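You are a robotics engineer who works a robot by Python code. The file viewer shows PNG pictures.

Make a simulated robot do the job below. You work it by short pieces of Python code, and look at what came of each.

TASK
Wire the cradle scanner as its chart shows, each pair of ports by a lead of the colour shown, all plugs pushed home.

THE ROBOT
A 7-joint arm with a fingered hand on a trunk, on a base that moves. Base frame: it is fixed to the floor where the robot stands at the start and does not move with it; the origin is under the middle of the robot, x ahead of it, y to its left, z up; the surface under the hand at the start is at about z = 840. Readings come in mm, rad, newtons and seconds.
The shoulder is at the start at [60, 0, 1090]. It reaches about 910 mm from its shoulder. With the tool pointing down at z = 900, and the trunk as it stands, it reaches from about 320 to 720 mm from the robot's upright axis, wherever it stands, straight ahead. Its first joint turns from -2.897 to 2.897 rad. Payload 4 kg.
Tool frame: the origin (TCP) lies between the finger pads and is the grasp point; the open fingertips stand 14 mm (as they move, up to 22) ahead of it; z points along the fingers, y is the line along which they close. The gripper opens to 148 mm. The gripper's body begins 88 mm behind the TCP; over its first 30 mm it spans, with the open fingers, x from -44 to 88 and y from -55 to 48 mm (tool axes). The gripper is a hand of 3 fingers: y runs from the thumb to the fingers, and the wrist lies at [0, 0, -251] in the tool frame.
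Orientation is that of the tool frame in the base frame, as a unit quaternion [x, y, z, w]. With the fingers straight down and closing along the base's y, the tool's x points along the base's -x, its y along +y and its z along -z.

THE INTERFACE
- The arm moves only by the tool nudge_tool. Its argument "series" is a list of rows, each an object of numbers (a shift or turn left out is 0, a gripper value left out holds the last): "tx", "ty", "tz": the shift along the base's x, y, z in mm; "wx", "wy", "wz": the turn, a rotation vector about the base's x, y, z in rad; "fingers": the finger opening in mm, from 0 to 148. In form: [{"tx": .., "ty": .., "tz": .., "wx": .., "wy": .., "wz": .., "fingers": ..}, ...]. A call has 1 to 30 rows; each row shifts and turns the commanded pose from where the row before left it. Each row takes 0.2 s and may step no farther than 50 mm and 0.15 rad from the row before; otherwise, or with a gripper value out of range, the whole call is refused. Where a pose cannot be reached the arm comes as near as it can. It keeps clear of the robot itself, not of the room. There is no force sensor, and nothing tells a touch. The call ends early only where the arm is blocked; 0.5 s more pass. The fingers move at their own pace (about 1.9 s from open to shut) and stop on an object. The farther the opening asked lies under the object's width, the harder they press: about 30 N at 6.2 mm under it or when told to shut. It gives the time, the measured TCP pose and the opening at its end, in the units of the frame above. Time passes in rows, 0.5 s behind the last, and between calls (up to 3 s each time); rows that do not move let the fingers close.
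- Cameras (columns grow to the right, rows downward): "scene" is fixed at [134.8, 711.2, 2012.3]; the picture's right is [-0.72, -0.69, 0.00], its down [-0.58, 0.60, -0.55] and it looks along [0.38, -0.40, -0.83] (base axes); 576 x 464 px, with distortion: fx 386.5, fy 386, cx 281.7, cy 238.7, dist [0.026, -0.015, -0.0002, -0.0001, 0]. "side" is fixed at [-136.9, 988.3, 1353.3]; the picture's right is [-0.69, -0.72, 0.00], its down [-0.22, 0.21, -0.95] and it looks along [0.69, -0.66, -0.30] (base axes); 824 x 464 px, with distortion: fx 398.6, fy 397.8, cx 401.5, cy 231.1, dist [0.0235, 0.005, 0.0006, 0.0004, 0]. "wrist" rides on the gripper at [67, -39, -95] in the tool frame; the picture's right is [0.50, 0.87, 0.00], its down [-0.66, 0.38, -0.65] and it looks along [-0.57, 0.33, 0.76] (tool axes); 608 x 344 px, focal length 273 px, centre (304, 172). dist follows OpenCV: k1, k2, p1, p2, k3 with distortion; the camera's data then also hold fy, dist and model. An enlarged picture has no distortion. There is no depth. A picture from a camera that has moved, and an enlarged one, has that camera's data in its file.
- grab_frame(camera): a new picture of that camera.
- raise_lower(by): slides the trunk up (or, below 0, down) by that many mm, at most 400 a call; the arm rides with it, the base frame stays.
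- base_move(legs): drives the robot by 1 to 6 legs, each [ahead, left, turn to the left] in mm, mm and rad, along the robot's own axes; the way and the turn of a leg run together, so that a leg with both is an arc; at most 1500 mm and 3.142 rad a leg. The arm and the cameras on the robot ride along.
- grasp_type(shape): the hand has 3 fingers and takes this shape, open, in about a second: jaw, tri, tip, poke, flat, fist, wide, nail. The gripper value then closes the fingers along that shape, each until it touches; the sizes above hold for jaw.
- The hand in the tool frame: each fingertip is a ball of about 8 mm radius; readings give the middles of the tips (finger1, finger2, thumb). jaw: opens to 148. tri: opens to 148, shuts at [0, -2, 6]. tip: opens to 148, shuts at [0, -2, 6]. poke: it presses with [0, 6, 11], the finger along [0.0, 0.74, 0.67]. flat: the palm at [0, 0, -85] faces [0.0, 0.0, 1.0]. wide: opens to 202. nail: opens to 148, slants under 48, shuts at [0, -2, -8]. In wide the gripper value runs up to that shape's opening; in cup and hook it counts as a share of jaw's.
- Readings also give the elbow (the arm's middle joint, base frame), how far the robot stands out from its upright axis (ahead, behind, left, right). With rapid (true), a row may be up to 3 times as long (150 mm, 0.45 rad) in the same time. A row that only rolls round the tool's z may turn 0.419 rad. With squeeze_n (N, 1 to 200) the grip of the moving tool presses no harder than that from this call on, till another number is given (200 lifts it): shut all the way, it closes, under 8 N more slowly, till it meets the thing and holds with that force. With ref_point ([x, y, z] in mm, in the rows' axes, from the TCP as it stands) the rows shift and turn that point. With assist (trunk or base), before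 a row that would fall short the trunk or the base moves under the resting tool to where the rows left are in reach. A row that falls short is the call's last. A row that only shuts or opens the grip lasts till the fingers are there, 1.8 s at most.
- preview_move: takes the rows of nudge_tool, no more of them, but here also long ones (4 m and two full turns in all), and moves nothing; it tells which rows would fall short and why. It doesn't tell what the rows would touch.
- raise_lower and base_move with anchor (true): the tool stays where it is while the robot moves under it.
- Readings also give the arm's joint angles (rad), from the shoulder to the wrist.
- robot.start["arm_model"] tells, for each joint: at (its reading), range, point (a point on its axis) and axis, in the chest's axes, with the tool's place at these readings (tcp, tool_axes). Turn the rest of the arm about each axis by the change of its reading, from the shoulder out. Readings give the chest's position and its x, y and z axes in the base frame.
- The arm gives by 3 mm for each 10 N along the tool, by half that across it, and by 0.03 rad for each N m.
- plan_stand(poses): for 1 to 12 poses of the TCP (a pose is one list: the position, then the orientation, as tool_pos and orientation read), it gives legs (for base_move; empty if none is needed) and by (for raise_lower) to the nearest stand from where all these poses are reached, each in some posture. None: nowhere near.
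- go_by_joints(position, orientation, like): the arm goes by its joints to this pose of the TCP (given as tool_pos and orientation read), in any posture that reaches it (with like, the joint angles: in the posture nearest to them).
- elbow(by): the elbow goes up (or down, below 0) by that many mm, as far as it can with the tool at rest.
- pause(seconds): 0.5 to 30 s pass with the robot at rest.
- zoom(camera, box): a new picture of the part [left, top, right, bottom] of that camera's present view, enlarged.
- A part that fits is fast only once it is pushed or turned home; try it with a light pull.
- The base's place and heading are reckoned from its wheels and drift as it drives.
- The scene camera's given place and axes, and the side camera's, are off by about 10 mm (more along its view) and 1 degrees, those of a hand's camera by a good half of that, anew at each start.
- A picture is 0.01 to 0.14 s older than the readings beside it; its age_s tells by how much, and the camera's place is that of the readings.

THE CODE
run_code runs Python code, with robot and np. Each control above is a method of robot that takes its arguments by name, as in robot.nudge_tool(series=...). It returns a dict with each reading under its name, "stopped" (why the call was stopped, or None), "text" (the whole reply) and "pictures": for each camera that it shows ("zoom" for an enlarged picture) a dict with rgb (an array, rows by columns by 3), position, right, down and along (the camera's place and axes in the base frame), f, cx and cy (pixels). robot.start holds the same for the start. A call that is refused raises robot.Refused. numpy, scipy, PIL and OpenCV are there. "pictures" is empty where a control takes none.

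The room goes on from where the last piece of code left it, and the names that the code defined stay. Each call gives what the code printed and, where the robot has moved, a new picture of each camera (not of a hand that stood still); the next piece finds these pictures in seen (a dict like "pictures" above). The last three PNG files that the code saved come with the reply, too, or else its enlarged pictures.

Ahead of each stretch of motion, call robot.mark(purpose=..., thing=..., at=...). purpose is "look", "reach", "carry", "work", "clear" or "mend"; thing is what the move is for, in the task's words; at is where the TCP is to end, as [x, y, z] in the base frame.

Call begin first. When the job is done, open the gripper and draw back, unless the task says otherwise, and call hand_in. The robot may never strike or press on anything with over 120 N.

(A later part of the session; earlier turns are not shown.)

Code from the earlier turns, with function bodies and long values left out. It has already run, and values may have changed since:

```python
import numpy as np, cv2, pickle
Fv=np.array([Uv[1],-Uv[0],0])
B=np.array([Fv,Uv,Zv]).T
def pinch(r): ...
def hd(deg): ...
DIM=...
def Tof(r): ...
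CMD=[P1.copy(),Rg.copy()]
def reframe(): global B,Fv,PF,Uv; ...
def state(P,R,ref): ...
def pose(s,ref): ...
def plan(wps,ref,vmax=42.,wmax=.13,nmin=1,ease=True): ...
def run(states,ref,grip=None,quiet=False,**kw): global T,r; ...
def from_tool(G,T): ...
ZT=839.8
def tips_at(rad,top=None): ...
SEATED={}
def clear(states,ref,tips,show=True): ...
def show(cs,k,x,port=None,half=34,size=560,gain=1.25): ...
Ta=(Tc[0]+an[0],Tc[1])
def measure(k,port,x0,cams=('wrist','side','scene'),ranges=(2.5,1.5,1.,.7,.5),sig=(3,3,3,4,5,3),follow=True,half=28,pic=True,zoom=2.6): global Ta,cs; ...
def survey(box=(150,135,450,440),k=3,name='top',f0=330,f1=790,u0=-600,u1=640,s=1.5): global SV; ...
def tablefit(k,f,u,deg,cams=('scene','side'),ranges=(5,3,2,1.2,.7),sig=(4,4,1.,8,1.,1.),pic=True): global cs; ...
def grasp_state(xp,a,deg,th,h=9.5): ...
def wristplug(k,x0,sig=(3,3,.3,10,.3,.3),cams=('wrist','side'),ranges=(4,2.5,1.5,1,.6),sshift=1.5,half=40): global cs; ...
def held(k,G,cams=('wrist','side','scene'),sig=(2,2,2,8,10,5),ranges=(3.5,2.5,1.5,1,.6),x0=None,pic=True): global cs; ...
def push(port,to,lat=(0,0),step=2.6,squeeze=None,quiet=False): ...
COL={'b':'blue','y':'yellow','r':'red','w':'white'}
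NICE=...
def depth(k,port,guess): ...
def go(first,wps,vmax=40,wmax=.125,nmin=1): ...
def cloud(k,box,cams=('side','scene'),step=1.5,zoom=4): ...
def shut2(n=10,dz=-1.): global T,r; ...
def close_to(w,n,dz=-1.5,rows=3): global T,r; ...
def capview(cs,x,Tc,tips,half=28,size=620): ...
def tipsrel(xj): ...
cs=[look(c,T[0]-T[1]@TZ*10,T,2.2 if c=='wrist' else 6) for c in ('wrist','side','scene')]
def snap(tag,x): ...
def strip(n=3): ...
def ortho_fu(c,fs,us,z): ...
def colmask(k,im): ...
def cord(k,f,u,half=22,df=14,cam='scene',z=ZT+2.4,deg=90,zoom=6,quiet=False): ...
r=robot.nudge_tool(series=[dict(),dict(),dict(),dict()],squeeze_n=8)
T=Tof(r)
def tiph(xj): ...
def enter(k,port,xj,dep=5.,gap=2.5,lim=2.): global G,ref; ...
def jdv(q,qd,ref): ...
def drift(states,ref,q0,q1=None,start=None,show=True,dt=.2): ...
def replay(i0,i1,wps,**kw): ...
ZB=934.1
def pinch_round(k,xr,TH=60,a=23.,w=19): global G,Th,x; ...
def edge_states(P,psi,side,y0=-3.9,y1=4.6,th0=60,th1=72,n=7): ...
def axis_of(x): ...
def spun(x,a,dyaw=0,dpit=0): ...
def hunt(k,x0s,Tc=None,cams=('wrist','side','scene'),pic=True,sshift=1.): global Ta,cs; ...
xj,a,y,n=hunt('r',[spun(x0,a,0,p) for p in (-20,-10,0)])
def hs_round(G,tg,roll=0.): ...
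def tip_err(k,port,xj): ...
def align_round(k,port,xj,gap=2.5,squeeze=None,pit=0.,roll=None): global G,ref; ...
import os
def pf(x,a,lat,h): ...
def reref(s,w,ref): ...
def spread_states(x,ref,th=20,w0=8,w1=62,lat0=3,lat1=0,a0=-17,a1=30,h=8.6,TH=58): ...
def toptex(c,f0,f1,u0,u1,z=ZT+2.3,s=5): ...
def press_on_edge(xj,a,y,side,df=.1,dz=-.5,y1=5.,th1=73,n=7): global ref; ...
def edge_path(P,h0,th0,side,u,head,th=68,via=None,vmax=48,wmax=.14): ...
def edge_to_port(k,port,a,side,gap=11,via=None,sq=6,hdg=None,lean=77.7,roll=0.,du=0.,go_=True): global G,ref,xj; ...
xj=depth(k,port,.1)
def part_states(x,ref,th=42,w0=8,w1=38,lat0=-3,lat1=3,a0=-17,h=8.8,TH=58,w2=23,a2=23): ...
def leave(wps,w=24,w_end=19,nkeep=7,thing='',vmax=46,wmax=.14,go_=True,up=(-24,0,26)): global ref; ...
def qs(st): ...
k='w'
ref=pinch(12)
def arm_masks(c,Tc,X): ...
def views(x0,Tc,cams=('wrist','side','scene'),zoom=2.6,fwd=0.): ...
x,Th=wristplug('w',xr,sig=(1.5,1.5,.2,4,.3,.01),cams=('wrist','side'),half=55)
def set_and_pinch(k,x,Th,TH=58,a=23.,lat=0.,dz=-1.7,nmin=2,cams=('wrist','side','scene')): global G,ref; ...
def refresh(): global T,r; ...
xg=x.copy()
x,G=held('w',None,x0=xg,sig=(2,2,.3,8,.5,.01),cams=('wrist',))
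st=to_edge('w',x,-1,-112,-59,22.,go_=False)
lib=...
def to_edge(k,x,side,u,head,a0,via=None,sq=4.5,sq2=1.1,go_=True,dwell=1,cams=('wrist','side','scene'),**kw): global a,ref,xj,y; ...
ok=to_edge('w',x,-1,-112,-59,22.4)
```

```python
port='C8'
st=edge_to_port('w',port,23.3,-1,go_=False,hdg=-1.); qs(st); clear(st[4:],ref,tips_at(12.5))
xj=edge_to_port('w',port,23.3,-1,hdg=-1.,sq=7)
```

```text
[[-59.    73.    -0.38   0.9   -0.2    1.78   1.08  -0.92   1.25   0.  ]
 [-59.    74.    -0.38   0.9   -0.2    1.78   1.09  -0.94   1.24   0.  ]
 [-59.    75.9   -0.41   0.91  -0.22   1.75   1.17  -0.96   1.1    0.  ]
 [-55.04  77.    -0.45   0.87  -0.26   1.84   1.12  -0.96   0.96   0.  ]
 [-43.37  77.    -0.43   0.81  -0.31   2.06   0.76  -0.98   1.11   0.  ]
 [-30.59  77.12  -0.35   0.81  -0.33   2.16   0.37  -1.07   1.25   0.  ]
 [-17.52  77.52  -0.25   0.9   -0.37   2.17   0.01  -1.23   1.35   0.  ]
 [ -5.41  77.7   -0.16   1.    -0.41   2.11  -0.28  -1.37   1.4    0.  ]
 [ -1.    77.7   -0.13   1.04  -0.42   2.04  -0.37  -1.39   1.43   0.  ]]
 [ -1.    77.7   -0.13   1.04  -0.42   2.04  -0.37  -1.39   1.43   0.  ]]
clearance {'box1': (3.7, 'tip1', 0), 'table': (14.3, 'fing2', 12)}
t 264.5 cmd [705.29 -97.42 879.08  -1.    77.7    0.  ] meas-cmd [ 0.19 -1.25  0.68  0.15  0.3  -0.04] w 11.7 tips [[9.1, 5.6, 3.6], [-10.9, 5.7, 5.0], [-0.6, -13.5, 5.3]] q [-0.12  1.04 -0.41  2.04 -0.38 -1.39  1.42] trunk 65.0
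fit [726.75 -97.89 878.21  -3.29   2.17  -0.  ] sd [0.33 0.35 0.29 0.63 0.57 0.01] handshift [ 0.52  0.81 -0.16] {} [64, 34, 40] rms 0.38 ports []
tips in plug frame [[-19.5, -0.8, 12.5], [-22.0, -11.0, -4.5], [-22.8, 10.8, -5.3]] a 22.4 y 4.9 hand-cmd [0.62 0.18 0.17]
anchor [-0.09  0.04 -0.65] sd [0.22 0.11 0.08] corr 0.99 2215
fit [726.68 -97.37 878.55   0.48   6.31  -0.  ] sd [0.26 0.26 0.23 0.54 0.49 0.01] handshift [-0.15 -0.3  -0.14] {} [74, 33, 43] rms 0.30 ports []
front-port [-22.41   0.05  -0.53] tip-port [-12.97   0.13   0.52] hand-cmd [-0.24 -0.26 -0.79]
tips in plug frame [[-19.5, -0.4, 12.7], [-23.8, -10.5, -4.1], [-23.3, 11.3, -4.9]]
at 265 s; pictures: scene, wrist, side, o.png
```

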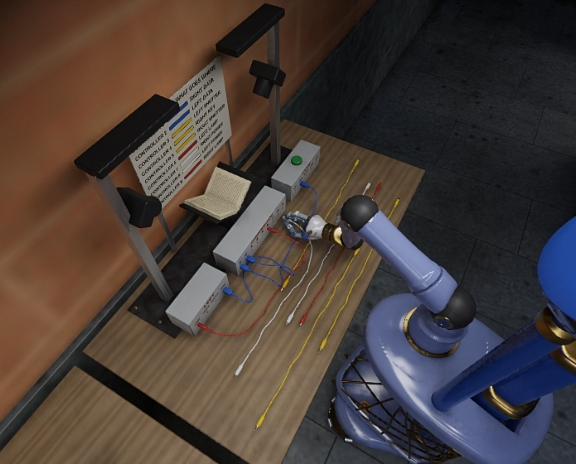

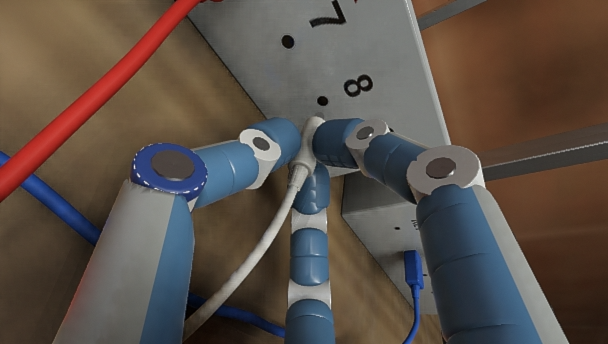

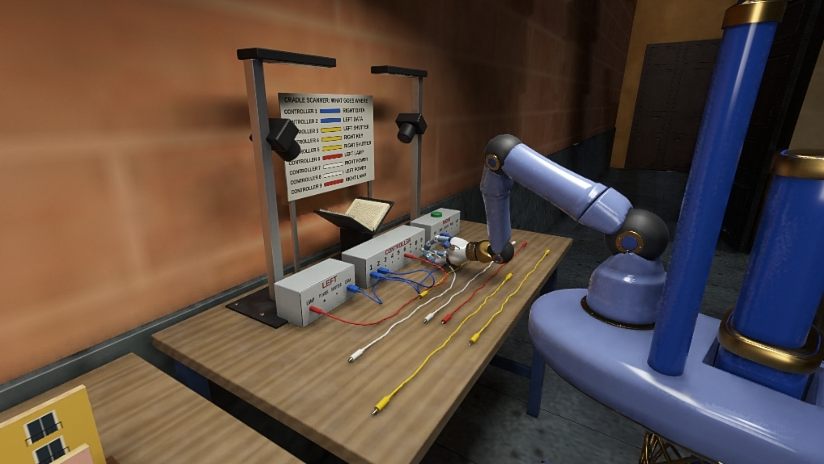

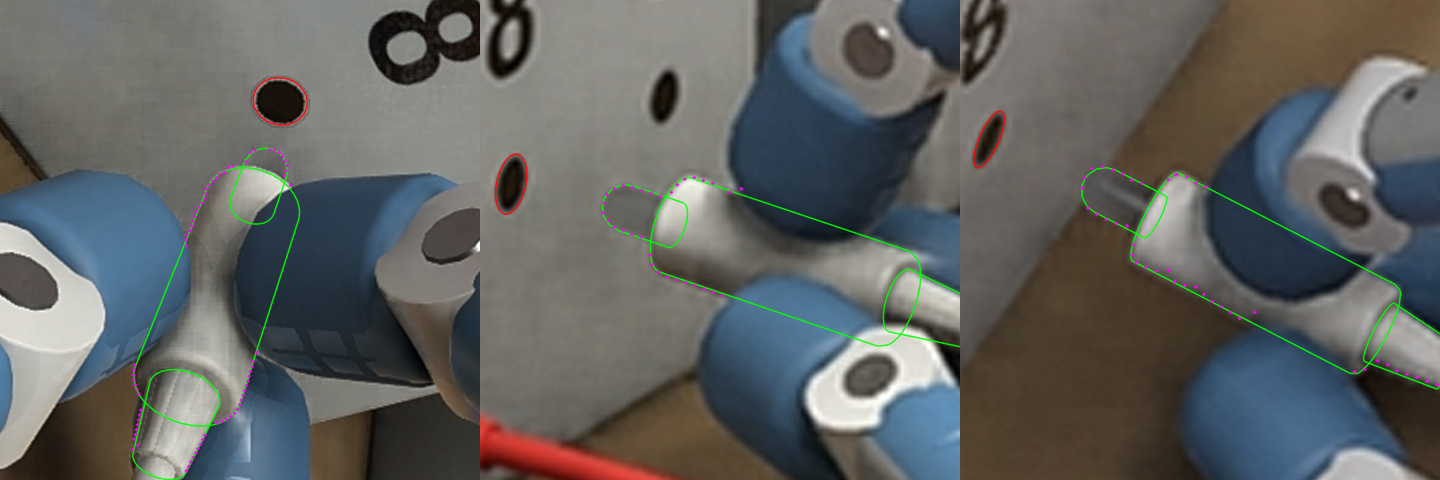

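```python
x2=measure(k,port,xj,sig=(3,3,3,8,8,.01),ranges=(1.5,1.,.7,.5),pic=False)
x2=measure(k,port,x2,sig=(3,3,3,8,8,.01),ranges=(1.2,.8,.6,.5),pic=False)
show(cs,k,x2,port,half=26,size=640,gain=1.1)
```

```text
anchor [-0.1   0.04 -0.64] sd [0.22 0.11 0.08] corr 0.99 2185
fit [726.58 -97.26 878.71   0.57   6.29  -0.  ] sd [0.25 0.27 0.22 0.56 0.5  0.01] handshift [-0.13 -0.33 -0.04] {} [71, 34, 44] rms 0.30 ports []
front-port [-22.52   0.16  -0.37] tip-port [-13.08   0.26   0.67] hand-cmd [-0.22 -0.29 -0.69]
anchor [-0.09  0.04 -0.65] sd [0.22 0.11 0.08] corr 0.99 2181
fit [726.65 -97.42 878.52   0.46   6.33  -0.  ] sd [0.26 0.27 0.23 0.6  0.55 0.01] handshift [-0.16 -0.28 -0.1 ] {} [71, 32, 42] rms 0.31 ports []
front-port [-22.44   0.01  -0.55] tip-port [-13.     0.08   0.49] hand-cmd [-0.26 -0.24 -0.75]
at 265 s; pictures: o.png
```

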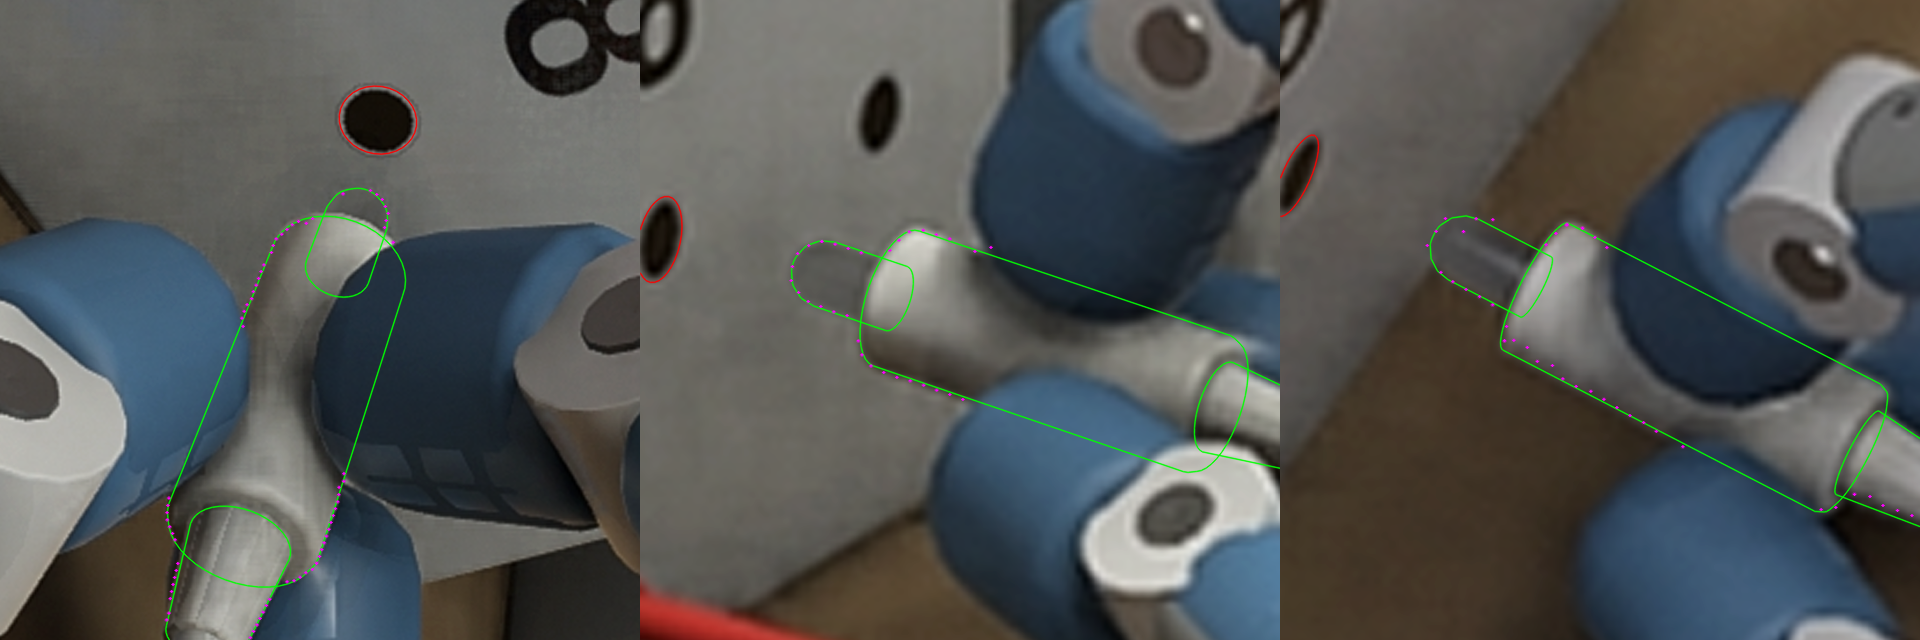

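```python
xj=x2.copy(); xj[4]=5.5
xj=align_round('w',port,xj,squeeze=14); FREE=(Ta[0]-CMD[0])@Fv; print(FREE)
```

```text
t 265.7 cmd [737.09 -97.42 879.08  -1.45  72.2    0.  ] meas-cmd [ 0.3  -0.13  0.61  0.12  0.26 -0.07] w 12.1 tips [[9.1, 5.6, 3.6], [-10.7, 5.8, 5.0], [0.6, -11.4, 5.0]] q [-0.14  0.98 -0.43  2.02 -0.42 -1.22  1.46] trunk 65.0
anchor [ 0.77  0.74 -0.64] sd [0.19 0.1  0.09] corr 0.99 1781
fit [737.11 -96.35 879.15  -0.26  -0.95  -0.  ] sd [0.28 0.28 0.26 0.52 0.48 0.01] handshift [-0.09 -0.44  0.04] {} [66, 28, 37] rms 0.31 ports []
front-port [-11.98   1.07   0.07] tip-port [-2.48  1.03 -0.08] hand-cmd [ 0.68  0.3  -0.6 ]
tips in plug frame [[-18.9, -1.0, 12.2], [-22.6, -11.0, -4.5], [-21.8, 9.5, -3.4]]
0.6821855311991378
at 266 s; pictures: scene, wrist, side, o.png
```

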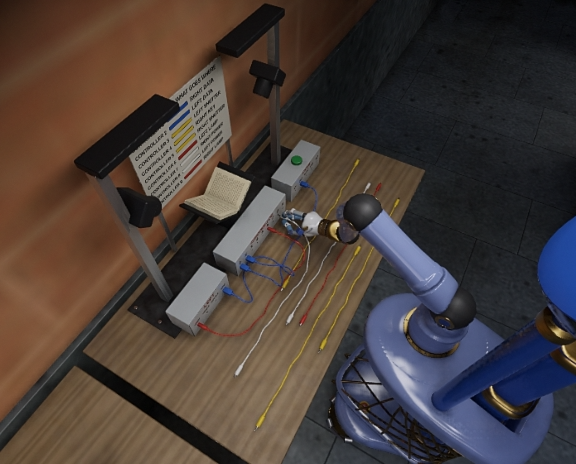

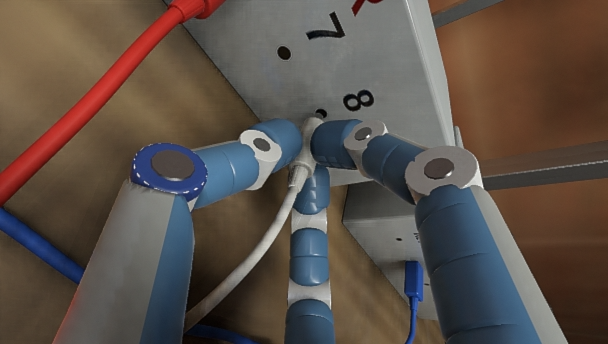

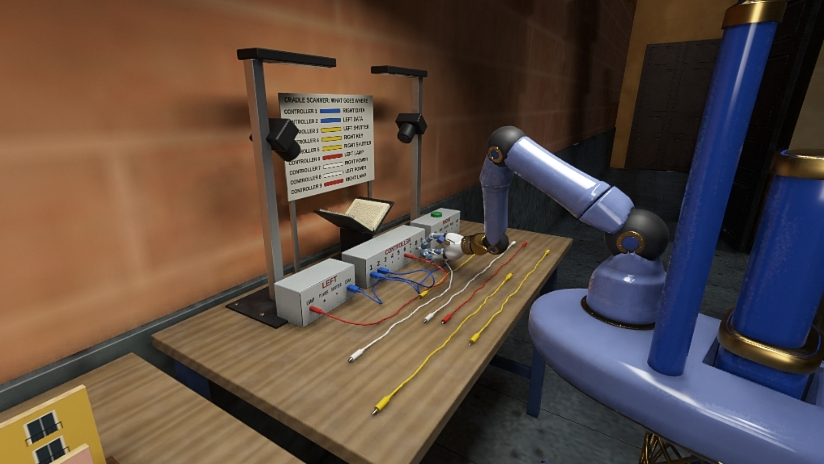

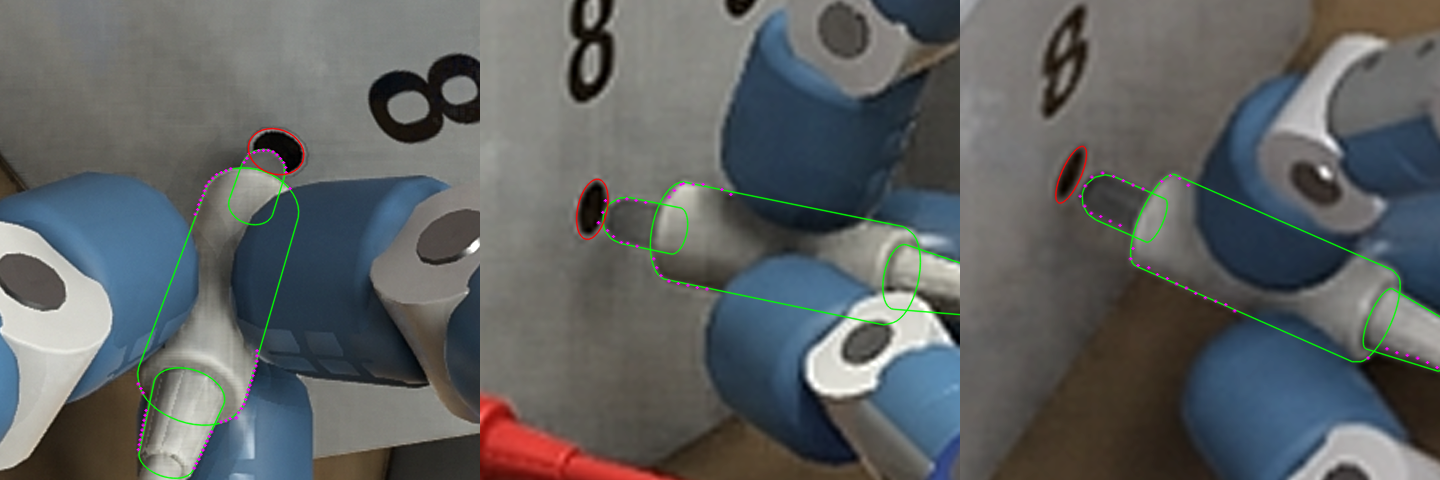

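```python
lib='''
def seat(k,port,xj,to=6.8,squeeze=18,dz=0.):
    e=tip_err(k,port,xj); lat=-(e[1:]*.65+(xj[:3]-PF[port])[1:]*.35)+[0,dz]
    robot.mark(purpose='work',thing='%s plug into %s'%(COL[k],NICE[port]),at=list(CMD[0]+Fv*(to-e[0]+DIM[k]['Lp'])))
    push(port,to,lat=lat,squeeze=squeeze,step=2.8)
    x_=depth(k,port,.5); tipsrel(x_); return x_
def tug(k,port,xj,N=4.):
    lag=FREE-(Ta[0]-CMD[0])@Fv; s=state(*CMD,ref); to=s[0]-PF[port][0]-max(lag,0)-N*.3-.9
    robot.mark(purpose='work',thing='light pull on the %s plug in %s'%(COL[k],NICE[port]),at=list(CMD[0]-Fv*7))
    push(port,to,step=4.2); x_=depth(k,port,.1); tipsrel(x_)
    print('pull N %.1f'%(((Ta[0]-CMD[0])@Fv-FREE)/.3)); return x_
'''
open('lib31.py','w').write(lib); exec(lib,globals())
xj=seat('w',port,xj); os.replace('o.png','o1.png')
if xj[0]-PF[port][0]>-.4: xj=tug('w',port,xj)
```

```text
t 267.5 cmd [755.89 -97.39 879.18  -1.45  72.2    0.  ] meas-cmd [-5.4  -0.16  0.92  0.27  0.13 -0.06] w 12.2 tips [[6.6, 3.0, 2.8], [-10.0, 5.3, 4.8], [0.6, -11.4, 5.0]] q [-0.14  0.98 -0.42  1.97 -0.42 -1.18  1.47] trunk 65.0
anchor [0.18 0.66 0.28] sd [0.13 0.08 0.07] corr 0.98 1390
fit [749.19 -97.45 879.07   0.49  -0.95   0.  ] sd [0.45 0.4  0.4  0.97 1.06 0.01] handshift [ 0.03 -0.16  0.14] {} [47, 9, 19] rms 0.38 ports []
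front-port [ 0.1  -0.03 -0.01] tip-port [ 9.6   0.06 -0.17] hand-cmd [-5.2   0.5   0.42]
tips in plug frame [[-19.8, 0.5, 10.3], [-22.0, -9.7, -2.9], [-21.0, 10.0, -2.2]]
t 268.4 cmd [747.91 -97.39 879.18  -1.45  72.2    0.  ] meas-cmd [ 0.67  0.41  1.02  0.27  0.13 -0.06] w 11.5 tips [[8.4, 3.3, 3.7], [-10.2, 5.4, 4.9], [0.6, -11.4, 5.0]] q [-0.14  0.98 -0.42  1.98 -0.43 -1.19  1.47] trunk 65.0
anchor [ 1.13  0.83 -0.04] sd [0.12 0.08 0.07] corr 0.98 1400
fit [749.18 -97.46 879.06   0.08  -0.95   0.  ] sd [0.43 0.38 0.36 0.89 0.94 0.01] handshift [ 0.05 -0.2   0.17] {} [49, 11, 23] rms 0.39 ports []
front-port [ 0.09 -0.04 -0.02] tip-port [ 9.59 -0.02 -0.18] hand-cmd [1.83 0.63 0.14]
tips in plug frame [[-19.3, 1.2, 11.4], [-22.8, -9.9, -3.4], [-22.0, 10.0, -2.5]]
pull N 3.8
at 268 s; pictures: scene, wrist, side, o1.png, o.png
```

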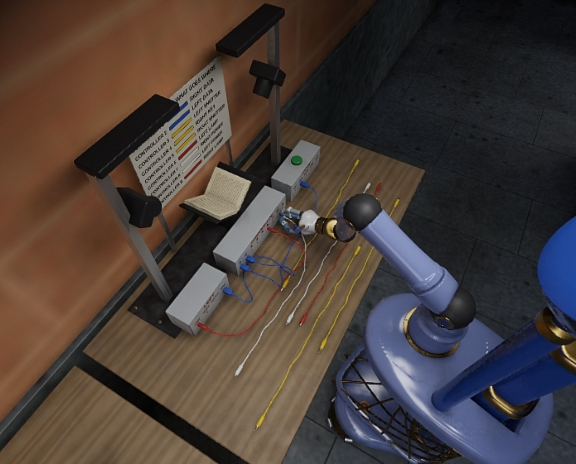

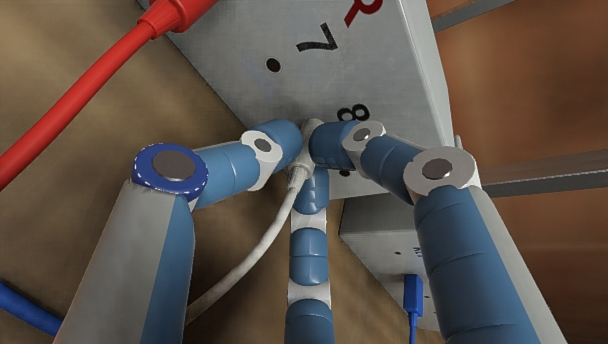

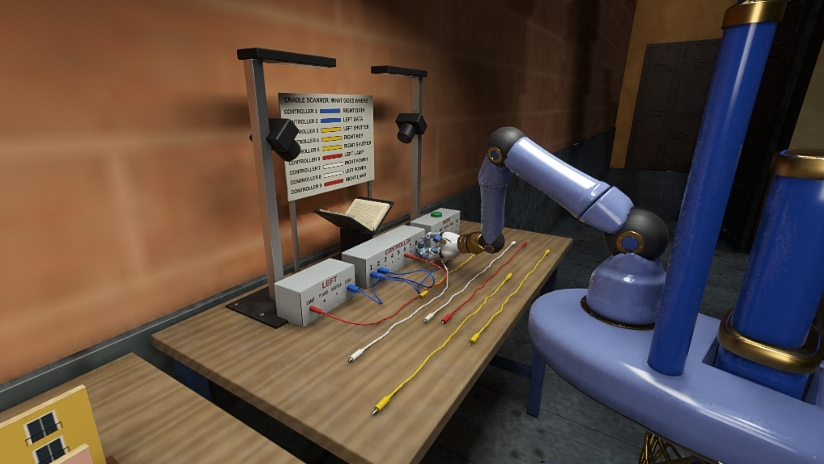

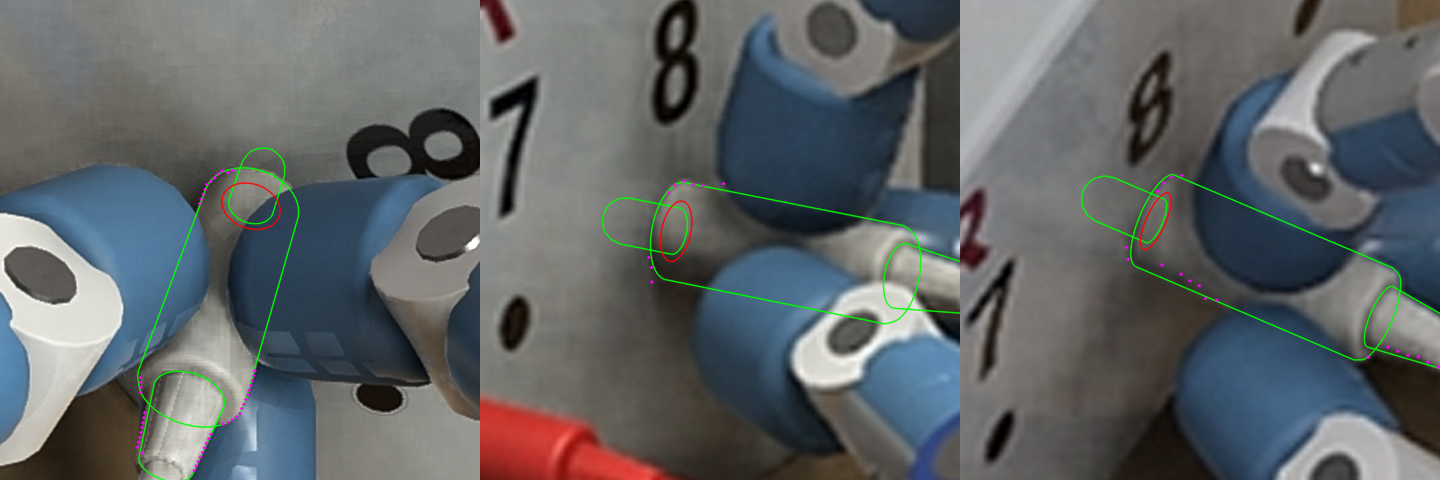

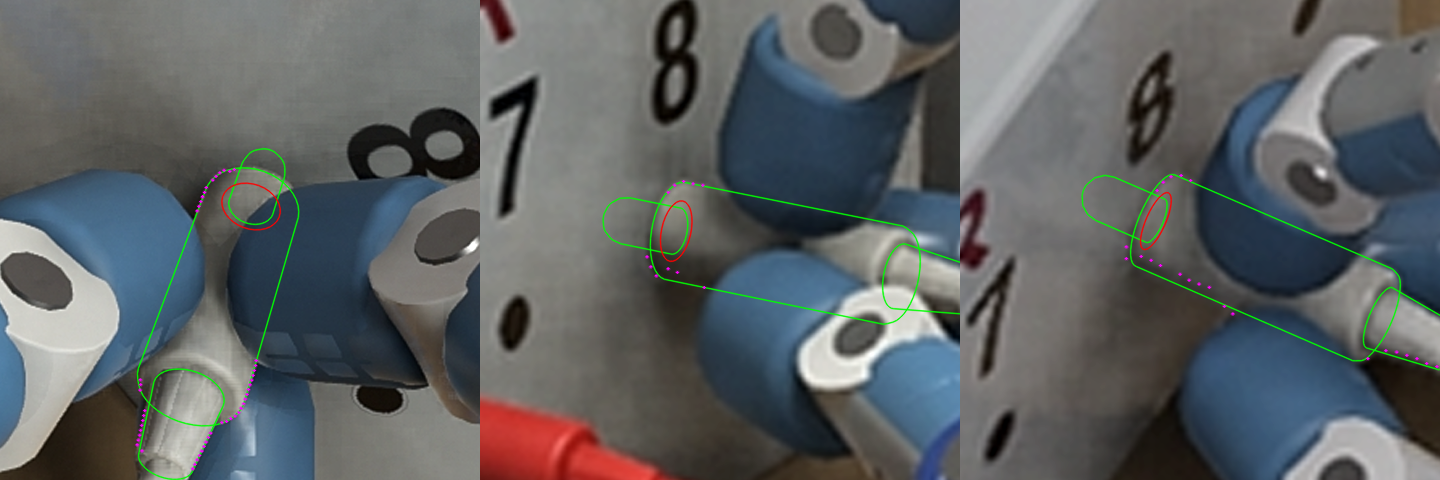

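```python
SEATED['C8']='w'
survey()
xw=tablefit('w',578,455,85)
```

```text
fit [571.58 460.1  845.36  89.59   0.01  -0.11] sd [0.13 0.19 0.18 0.37 0.48 0.99] handshift [0. 0. 0.] {} [101, 117] rms 0.38 ports []
at 268 s; pictures: top.png, o.png
```

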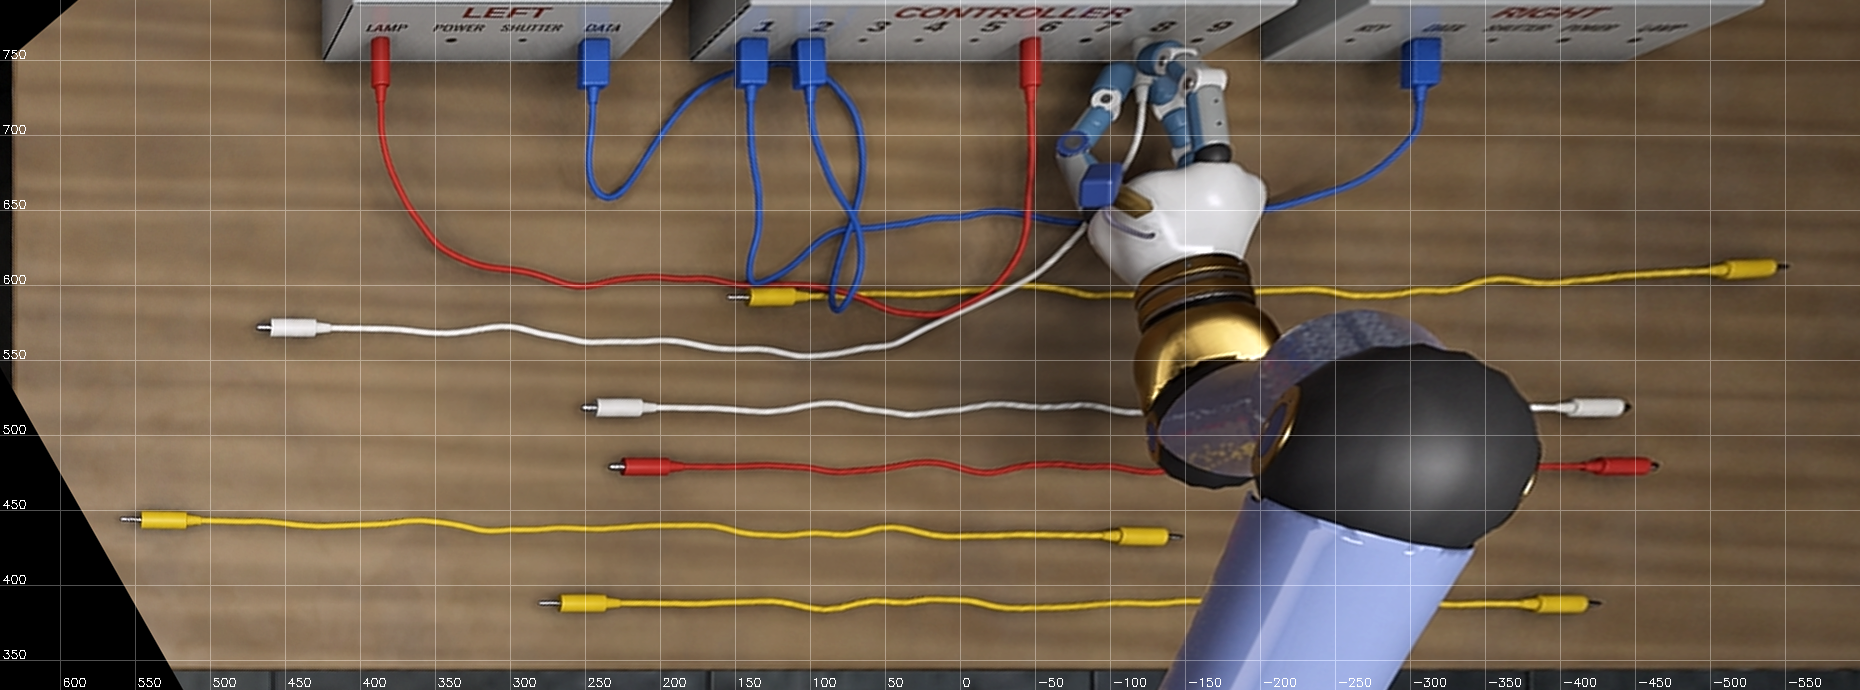

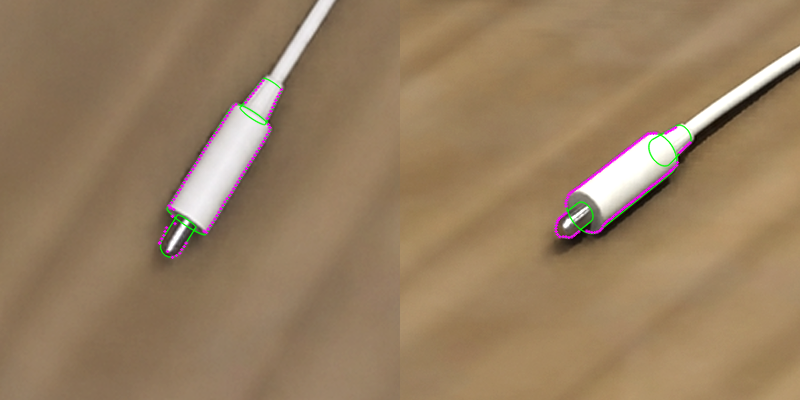

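```python
k='w'; xr=xw.copy(); xr[2]=ZT+5.8; xr[4:]=0
gs=grasp_state(xr,23,xr[3],60,7.4)
wps=[np.r_[650,20,960,18,68,0],np.r_[590,300,940,68,62,0],gs+[2,-14,36,-3,0,0],gs+[0,0,13,0,0,0]]
st=leave(wps,go_=False); print(len(st)); qs(st); clear(st[3:],ref,tips_at(19))
```

```text
19
[[-1.45 72.2  -0.14  0.98 -0.42  1.99 -0.43 -1.18  1.47  0.  ]
 [-1.45 70.92 -0.15  0.93 -0.43  2.03 -0.45 -1.16  1.48  0.  ]
 [ 3.52 68.58 -0.18  0.73 -0.48  2.2  -0.63 -1.13  1.49  0.  ]
 [16.73 68.09 -0.24  0.59 -0.49  2.31 -0.83 -1.16  1.48  0.  ]
 [31.85 66.58 -0.3   0.56 -0.45  2.33 -1.01 -1.18  1.46  0.  ]
 [47.2  64.63 -0.38  0.56 -0.4   2.29 -1.17 -1.16  1.47  0.  ]
 [62.49 62.66 -0.48  0.59 -0.33  2.19 -1.31 -1.13  1.52  0.  ]
 [75.83 61.03 -0.59  0.68 -0.26  2.04 -1.4  -1.09  1.58  0.  ]
 [86.27 60.   -0.66  0.83 -0.2   1.85 -1.46 -1.08  1.61  0.  ]
 [89.59 60.   -0.67  0.92 -0.18  1.77 -1.48 -1.09  1.6   0.  ]]
 [89.59 60.   -0.67  0.92 -0.18  1.77 -1.48 -1.09  1.6   0.  ]]
clearance {'table': (10.9, 'dist1', 15)}
at 268 s; pictures: none, as the robot has not moved
```

```python
st=leave(wps,thing='other white plug')
x,Th=wristplug('w',xr,sig=(1,1,.2,3,.3,.01),cams=('wrist','side','scene'),half=45); os.replace('o.png','o1.png')
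if np.abs(x[:2]-xr[:2]).max()<2 and np.abs(B.T@(Th[0]-CMD[0])).max()<3.5:
    x=set_and_pinch('w',x,Th,TH=60,nmin=4)
```

```text
t 273.5 cmd [571.42 437.1  860.2   89.59  60.     0.  ] meas-cmd [ 1.   -1.26  0.72  0.06  0.14  0.14] w 19.2 tips [[14.7, 8.6, 5.7], [-14.3, 9.0, 5.9], [-0.3, -16.4, 6.2]] q [-0.68  0.92 -0.19  1.76 -1.48 -1.1   1.61] trunk 65.0
fit [571.42 459.98 845.48  89.39   0.05   0.  ] sd [0.12 0.21 0.13 0.26 0.27 0.01] handshift [ 0.43  0.23 -0.83] {} [86, 84, 58] rms 0.31 ports []
hand-cmd [ 0.95 -0.41 -0.47] tips in plug frame [[-10.7, -1.3, 36.8], [-22.8, -16.1, 15.0], [-23.0, 12.9, 14.5]]
t 275.3 cmd [570.42 437.31 845.87  89.39  60.     0.  ] meas-cmd [ 1.24 -0.78  0.15  0.29  0.09  0.12] w 16.1 tips [[9.9, 6.1, 3.8], [-11.2, 7.8, 4.1], [-0.1, -14.3, 5.2]] q [-0.68  0.95 -0.18  1.76 -1.46 -1.1   1.58] trunk 65.0
fit [571.45 460.31 845.3   90.1    0.06  -0.  ] sd [0.15 0.24 0.21 0.43 0.55 0.01] handshift [ 0.44  0.34 -0.35] {} [92, 60, 52] rms 0.38 ports []
change [ 0.02  0.33 -0.3   0.71  0.06 -0.  ] tips in plug frame [[-14.8, -0.4, 19.1], [-23.3, -12.3, 3.8], [-22.9, 12.4, 2.1]]
at 275 s; pictures: scene, wrist, side, o1.png, o.png
```

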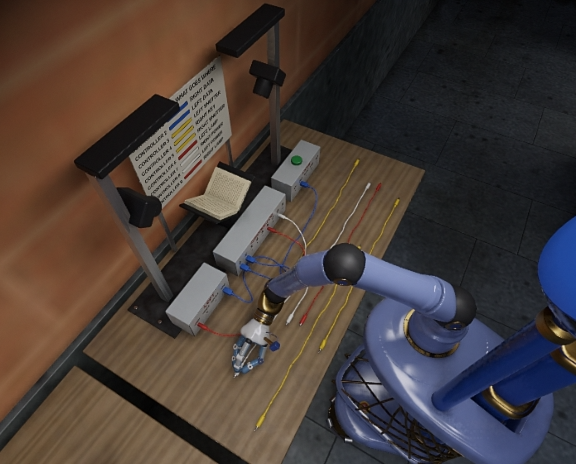

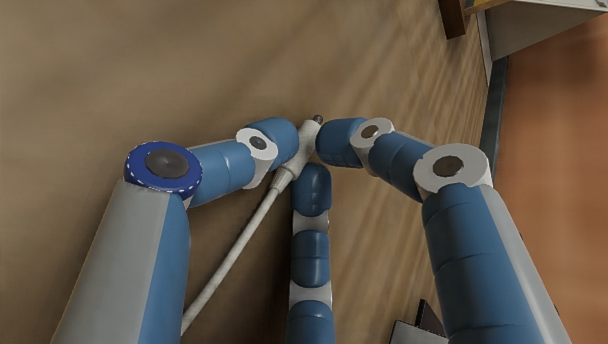

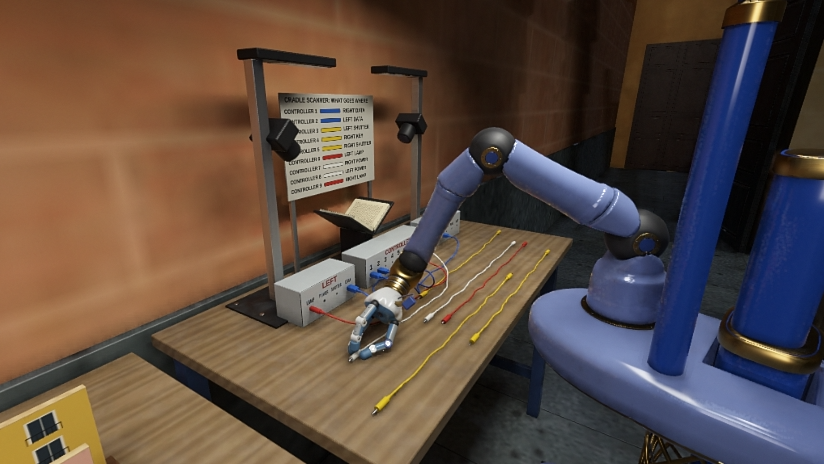

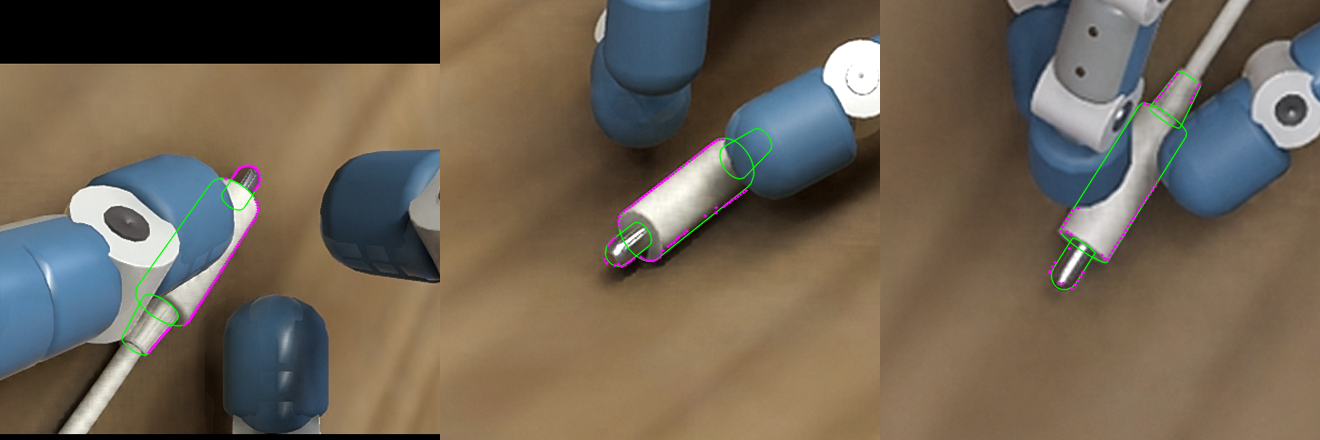

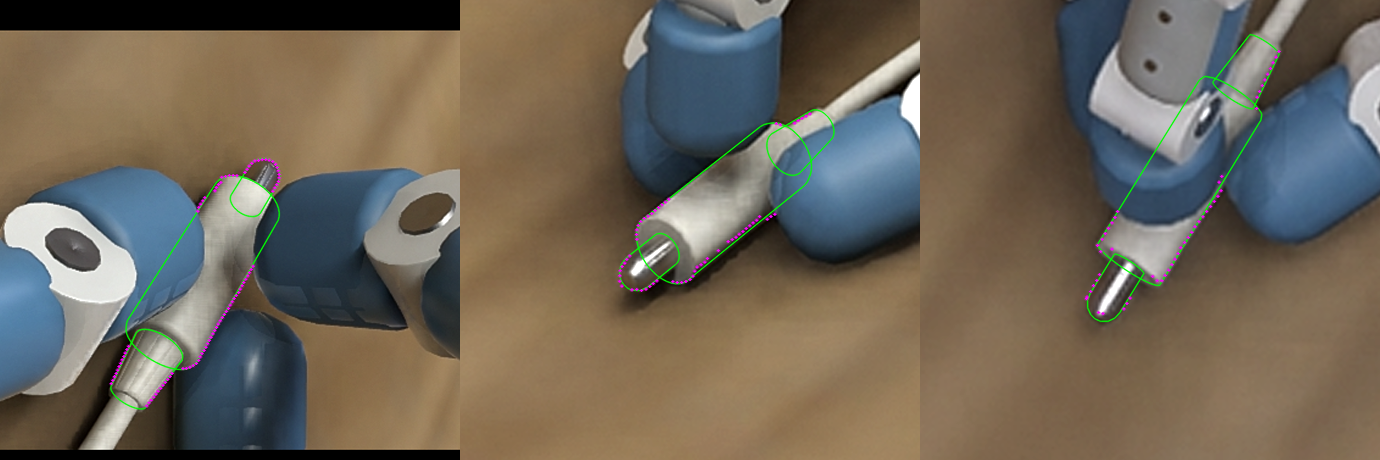

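```python
st=to_edge('w',x,1,362,57,23.,go_=False); print(np.round(st,0)); qs(st); w_=clear(st[2:],ref,tips_at(15.7,12.7))
if min(v[0] for v in w_.values())>3:
    ok=to_edge('w',x,1,362,57,23.); print(ok)
```

```text
[[570. 437. 845.  89.  60.   0.]
 [576. 435. 856.  88.  61.   0.]
 [593. 428. 878.  84.  63.  -0.]
 [624. 415. 905.  78.  65.  -1.]
 [657. 401. 927.  72.  66.  -4.]
 [692. 386. 944.  65.  68.  -7.]
 [724. 373. 949.  60.  68. -11.]
 [743. 365. 947.  58.  68. -13.]
 [749. 362. 945.  57.  68. -14.]]
[[89.39 60.   -0.68  0.95 -0.18  1.76 -1.45 -1.09  1.57  0.  ]
 [88.09 60.94 -0.67  0.93 -0.18  1.77 -1.44 -1.1   1.57  0.  ]
 [84.37 62.86 -0.64  0.89 -0.18  1.79 -1.4  -1.1   1.59  0.  ]
 [78.02 64.86 -0.62  0.85 -0.19  1.81 -1.32 -1.08  1.6   0.  ]
 [71.54 66.44 -0.6   0.81 -0.19  1.81 -1.23 -1.04  1.57  0.  ]
 [65.19 67.61 -0.6   0.79 -0.2   1.79 -1.13 -0.99  1.53  0.  ]
 [60.21 68.   -0.6   0.8  -0.22  1.76 -1.04 -0.94  1.48  0.  ]
 [57.72 68.   -0.61  0.83 -0.23  1.73 -0.98 -0.91  1.44  0.  ]
 [57.   68.   -0.61  0.84 -0.23  1.72 -0.96 -0.9   1.42  0.  ]]
 [57.   68.   -0.61  0.84 -0.23  1.72 -0.96 -0.9   1.42  0.  ]]
clearance {'box0': (6.4, 'tip2', 6)}
t 277.5 cmd [749.2 362.  945.4  57.   68.  -14. ] meas-cmd [-0.31 -0.51  0.55 -0.05  0.24  0.03] w 13.4 tips [[7.1, 3.9, 3.2], [-10.6, 7.0, 5.9], [-0.1, -14.3, 5.2]] q [-0.61  0.84 -0.24  1.71 -0.96 -0.91  1.43] trunk 65.0
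fit [760.49 379.8  950.49  63.13  15.93  -0.  ] sd [0.31 0.27 0.28 1.43 1.27 0.01] handshift [-0.25 -0.79  0.4 ] {} [62, 27, 30] rms 0.42 ports []
tips in plug frame [[-14.1, 5.8, 16.5], [-21.0, -8.4, 7.5], [-21.7, 14.4, 0.5]] a 21.3 y -4.7 hand-cmd [-0.41 -1.07  0.67]
Pt [748.87 361.5  939.4 ]
t 279.4 cmd [749.42 360.53 933.82  57.    73.   -30.  ] meas-cmd [-0.64 -2.3   0.81  0.13  0.17  0.13] w 13.1 tips [[12.2, 7.1, 4.5], [-9.9, 8.1, 4.9], [0.8, -14.9, 6.3]] q [-0.64  0.92 -0.27  1.76 -0.75 -1.06  1.01] trunk 65.0
fit [760.66 380.68 941.64  53.82   3.72  -0.  ] sd [0.29 0.28 0.25 0.95 0.41 0.01] handshift [0.6  0.07 0.  ] {} [84, 50, 21] rms 0.35 ports []
tips in plug frame [[-17.9, 6.6, 11.2], [-22.5, -13.0, 1.8], [-23.9, 7.7, -12.9]] a 23.2 y 6.1 hand-cmd [ 0.29 -1.1   0.4 ]
True
at 279 s; pictures: scene, wrist, side, o1.png, o.png
```

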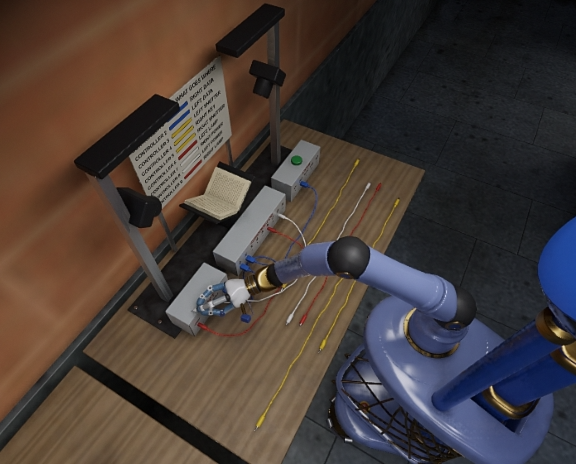

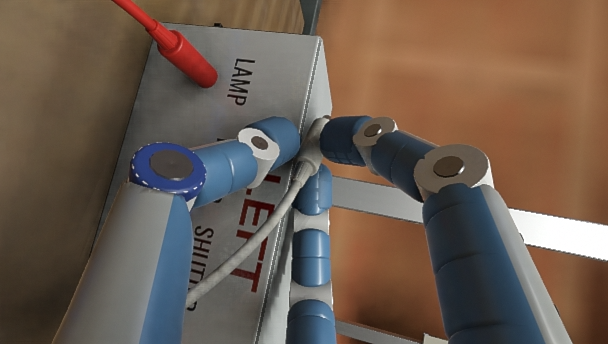

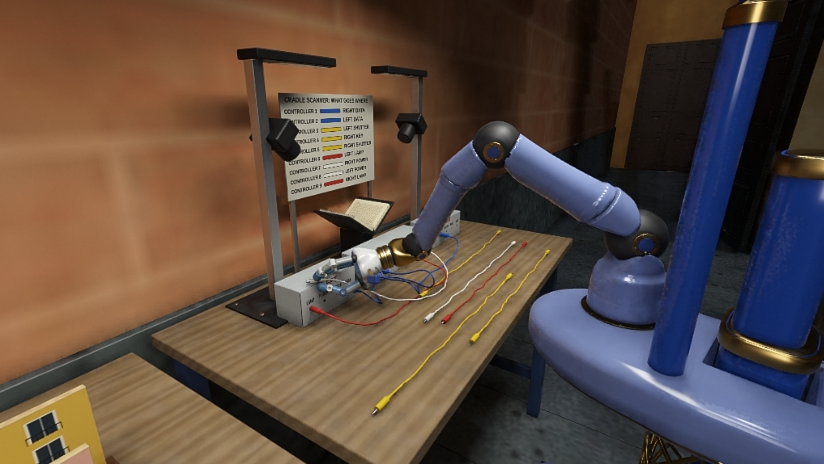

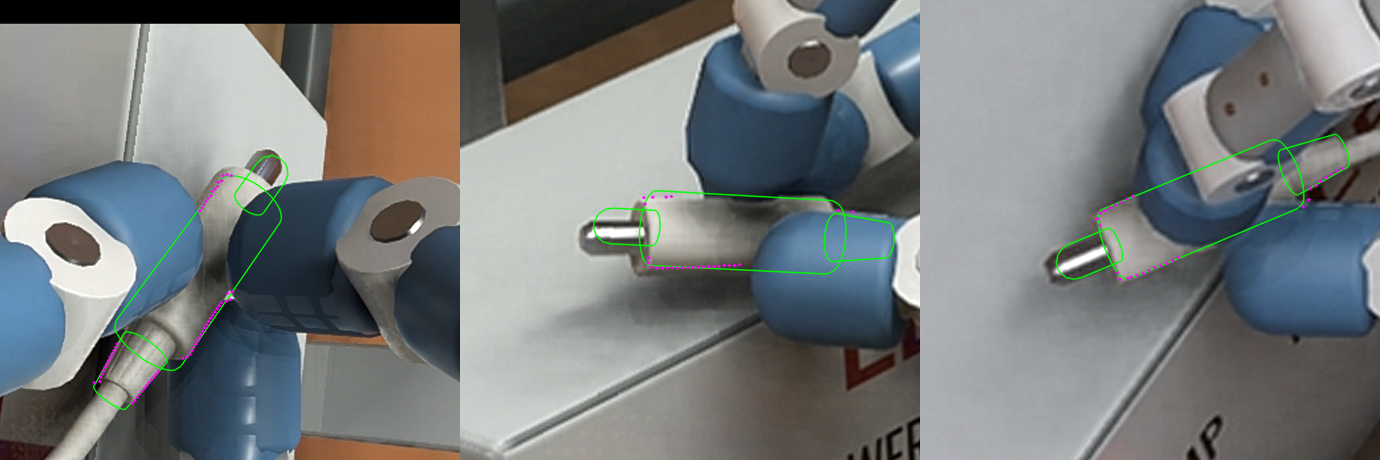

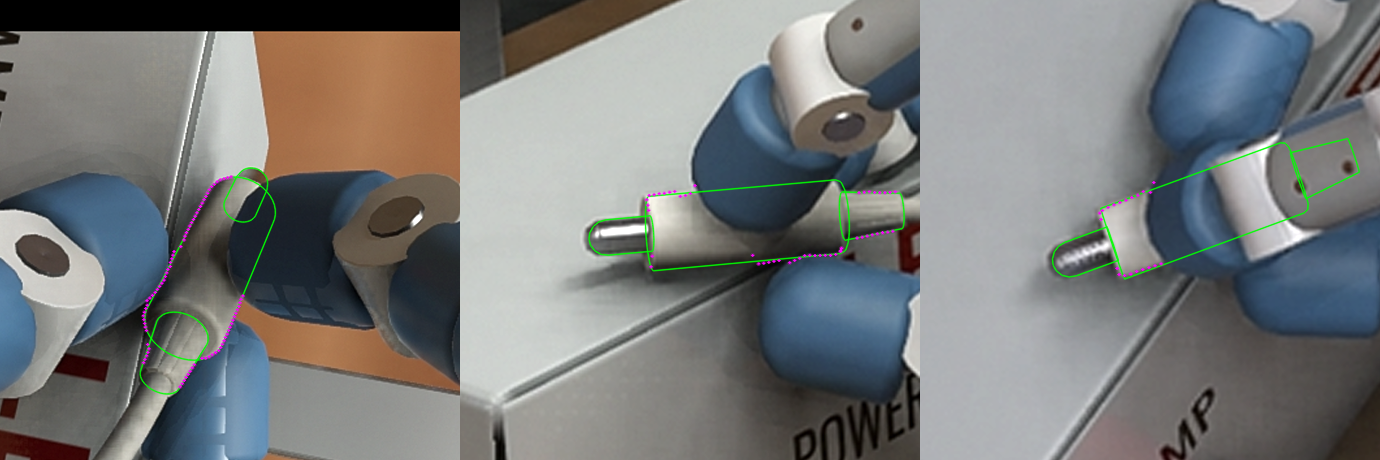

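```python
port='LPOWER'
via=[np.r_[699,345,ZB+12,38,77,-4],np.r_[694,332,890,7,77.7,0]]
st=edge_to_port('w',port,23.2,1,go_=False,hdg=-1.,via=via,lean=75); qs(st); clear(st[4:],ref,tips_at(12.5))
xj=edge_to_port('w',port,23.2,1,hdg=-1.,sq=7,via=via,lean=75)
```

```text
[[57.   73.   -0.65  0.91 -0.27  1.76 -0.74 -1.06  1.    0.  ]
 [57.   74.   -0.64  0.92 -0.27  1.76 -0.74 -1.08  1.    0.  ]
 [57.   75.95 -0.6   0.92 -0.24  1.75 -0.8  -1.11  1.12  0.  ]
 [53.15 77.   -0.57  0.87 -0.19  1.84 -0.79 -1.11  1.26  0.  ]
 [41.6  77.   -0.62  0.8  -0.14  2.03 -0.5  -1.11  1.2   0.  ]
 [28.55 77.16 -0.7   0.81 -0.1   2.11 -0.12 -1.12  1.11  0.  ]
 [15.23 77.56 -0.79  0.89 -0.05  2.08  0.26 -1.18  1.03  0.  ]
 [ 3.04 76.91 -0.88  0.97 -0.    1.96  0.62 -1.17  0.92  0.  ]
 [-1.   75.   -0.9   0.99  0.02  1.87  0.76 -1.1   0.83  0.  ]]
 [-1.   75.   -0.9   0.99  0.02  1.87  0.76 -1.1   0.83  0.  ]]
clearance {'box0': (2.7, 'tip2', 0), 'table': (16.7, 'fing2', 12)}
t 283.3 cmd [705.41 348.67 879.08  -1.    75.     0.  ] meas-cmd [ 0.92 -0.33  1.24 -0.04  0.17 -0.3 ] w 10.9 tips [[9.9, 6.2, 4.9], [-10.0, 6.5, 5.6], [-0.2, -12.6, 5.9]] q [-0.9   0.99  0.01  1.86  0.77 -1.1   0.83] trunk 65.0
fit [728.83 347.26 877.44  -3.59  -3.6    0.  ] sd [0.24 0.17 0.21 0.49 0.45 0.01] handshift [ 0.37 -0.12 -0.45] {} [59, 28, 42] rms 0.30 ports []
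tips in plug frame [[-20.5, -0.5, 11.9], [-22.7, -11.0, -4.9], [-23.5, 10.4, -6.2]] a 23.1 y 5.6 hand-cmd [ 0.82 -0.28  0.17]
anchor [0.46 0.01 0.28] sd [0.24 0.14 0.07] corr 0.99 7165
fit [728.96 347.07 877.2   -3.56  -3.54   0.  ] sd [0.23 0.16 0.2  0.37 0.36 0.01] handshift [ 0.12 -0.08  0.04] {} [65, 30, 38] rms 0.28 ports []
front-port [-20.16  -1.6   -1.87] tip-port [-10.69  -2.19  -2.46] hand-cmd [ 0.58 -0.07  0.31]
tips in plug frame [[-20.9, -0.1, 12.2], [-23.1, -10.6, -4.6], [-24.0, 10.8, -5.8]]
at 283 s; pictures: scene, wrist, side, o.png
```

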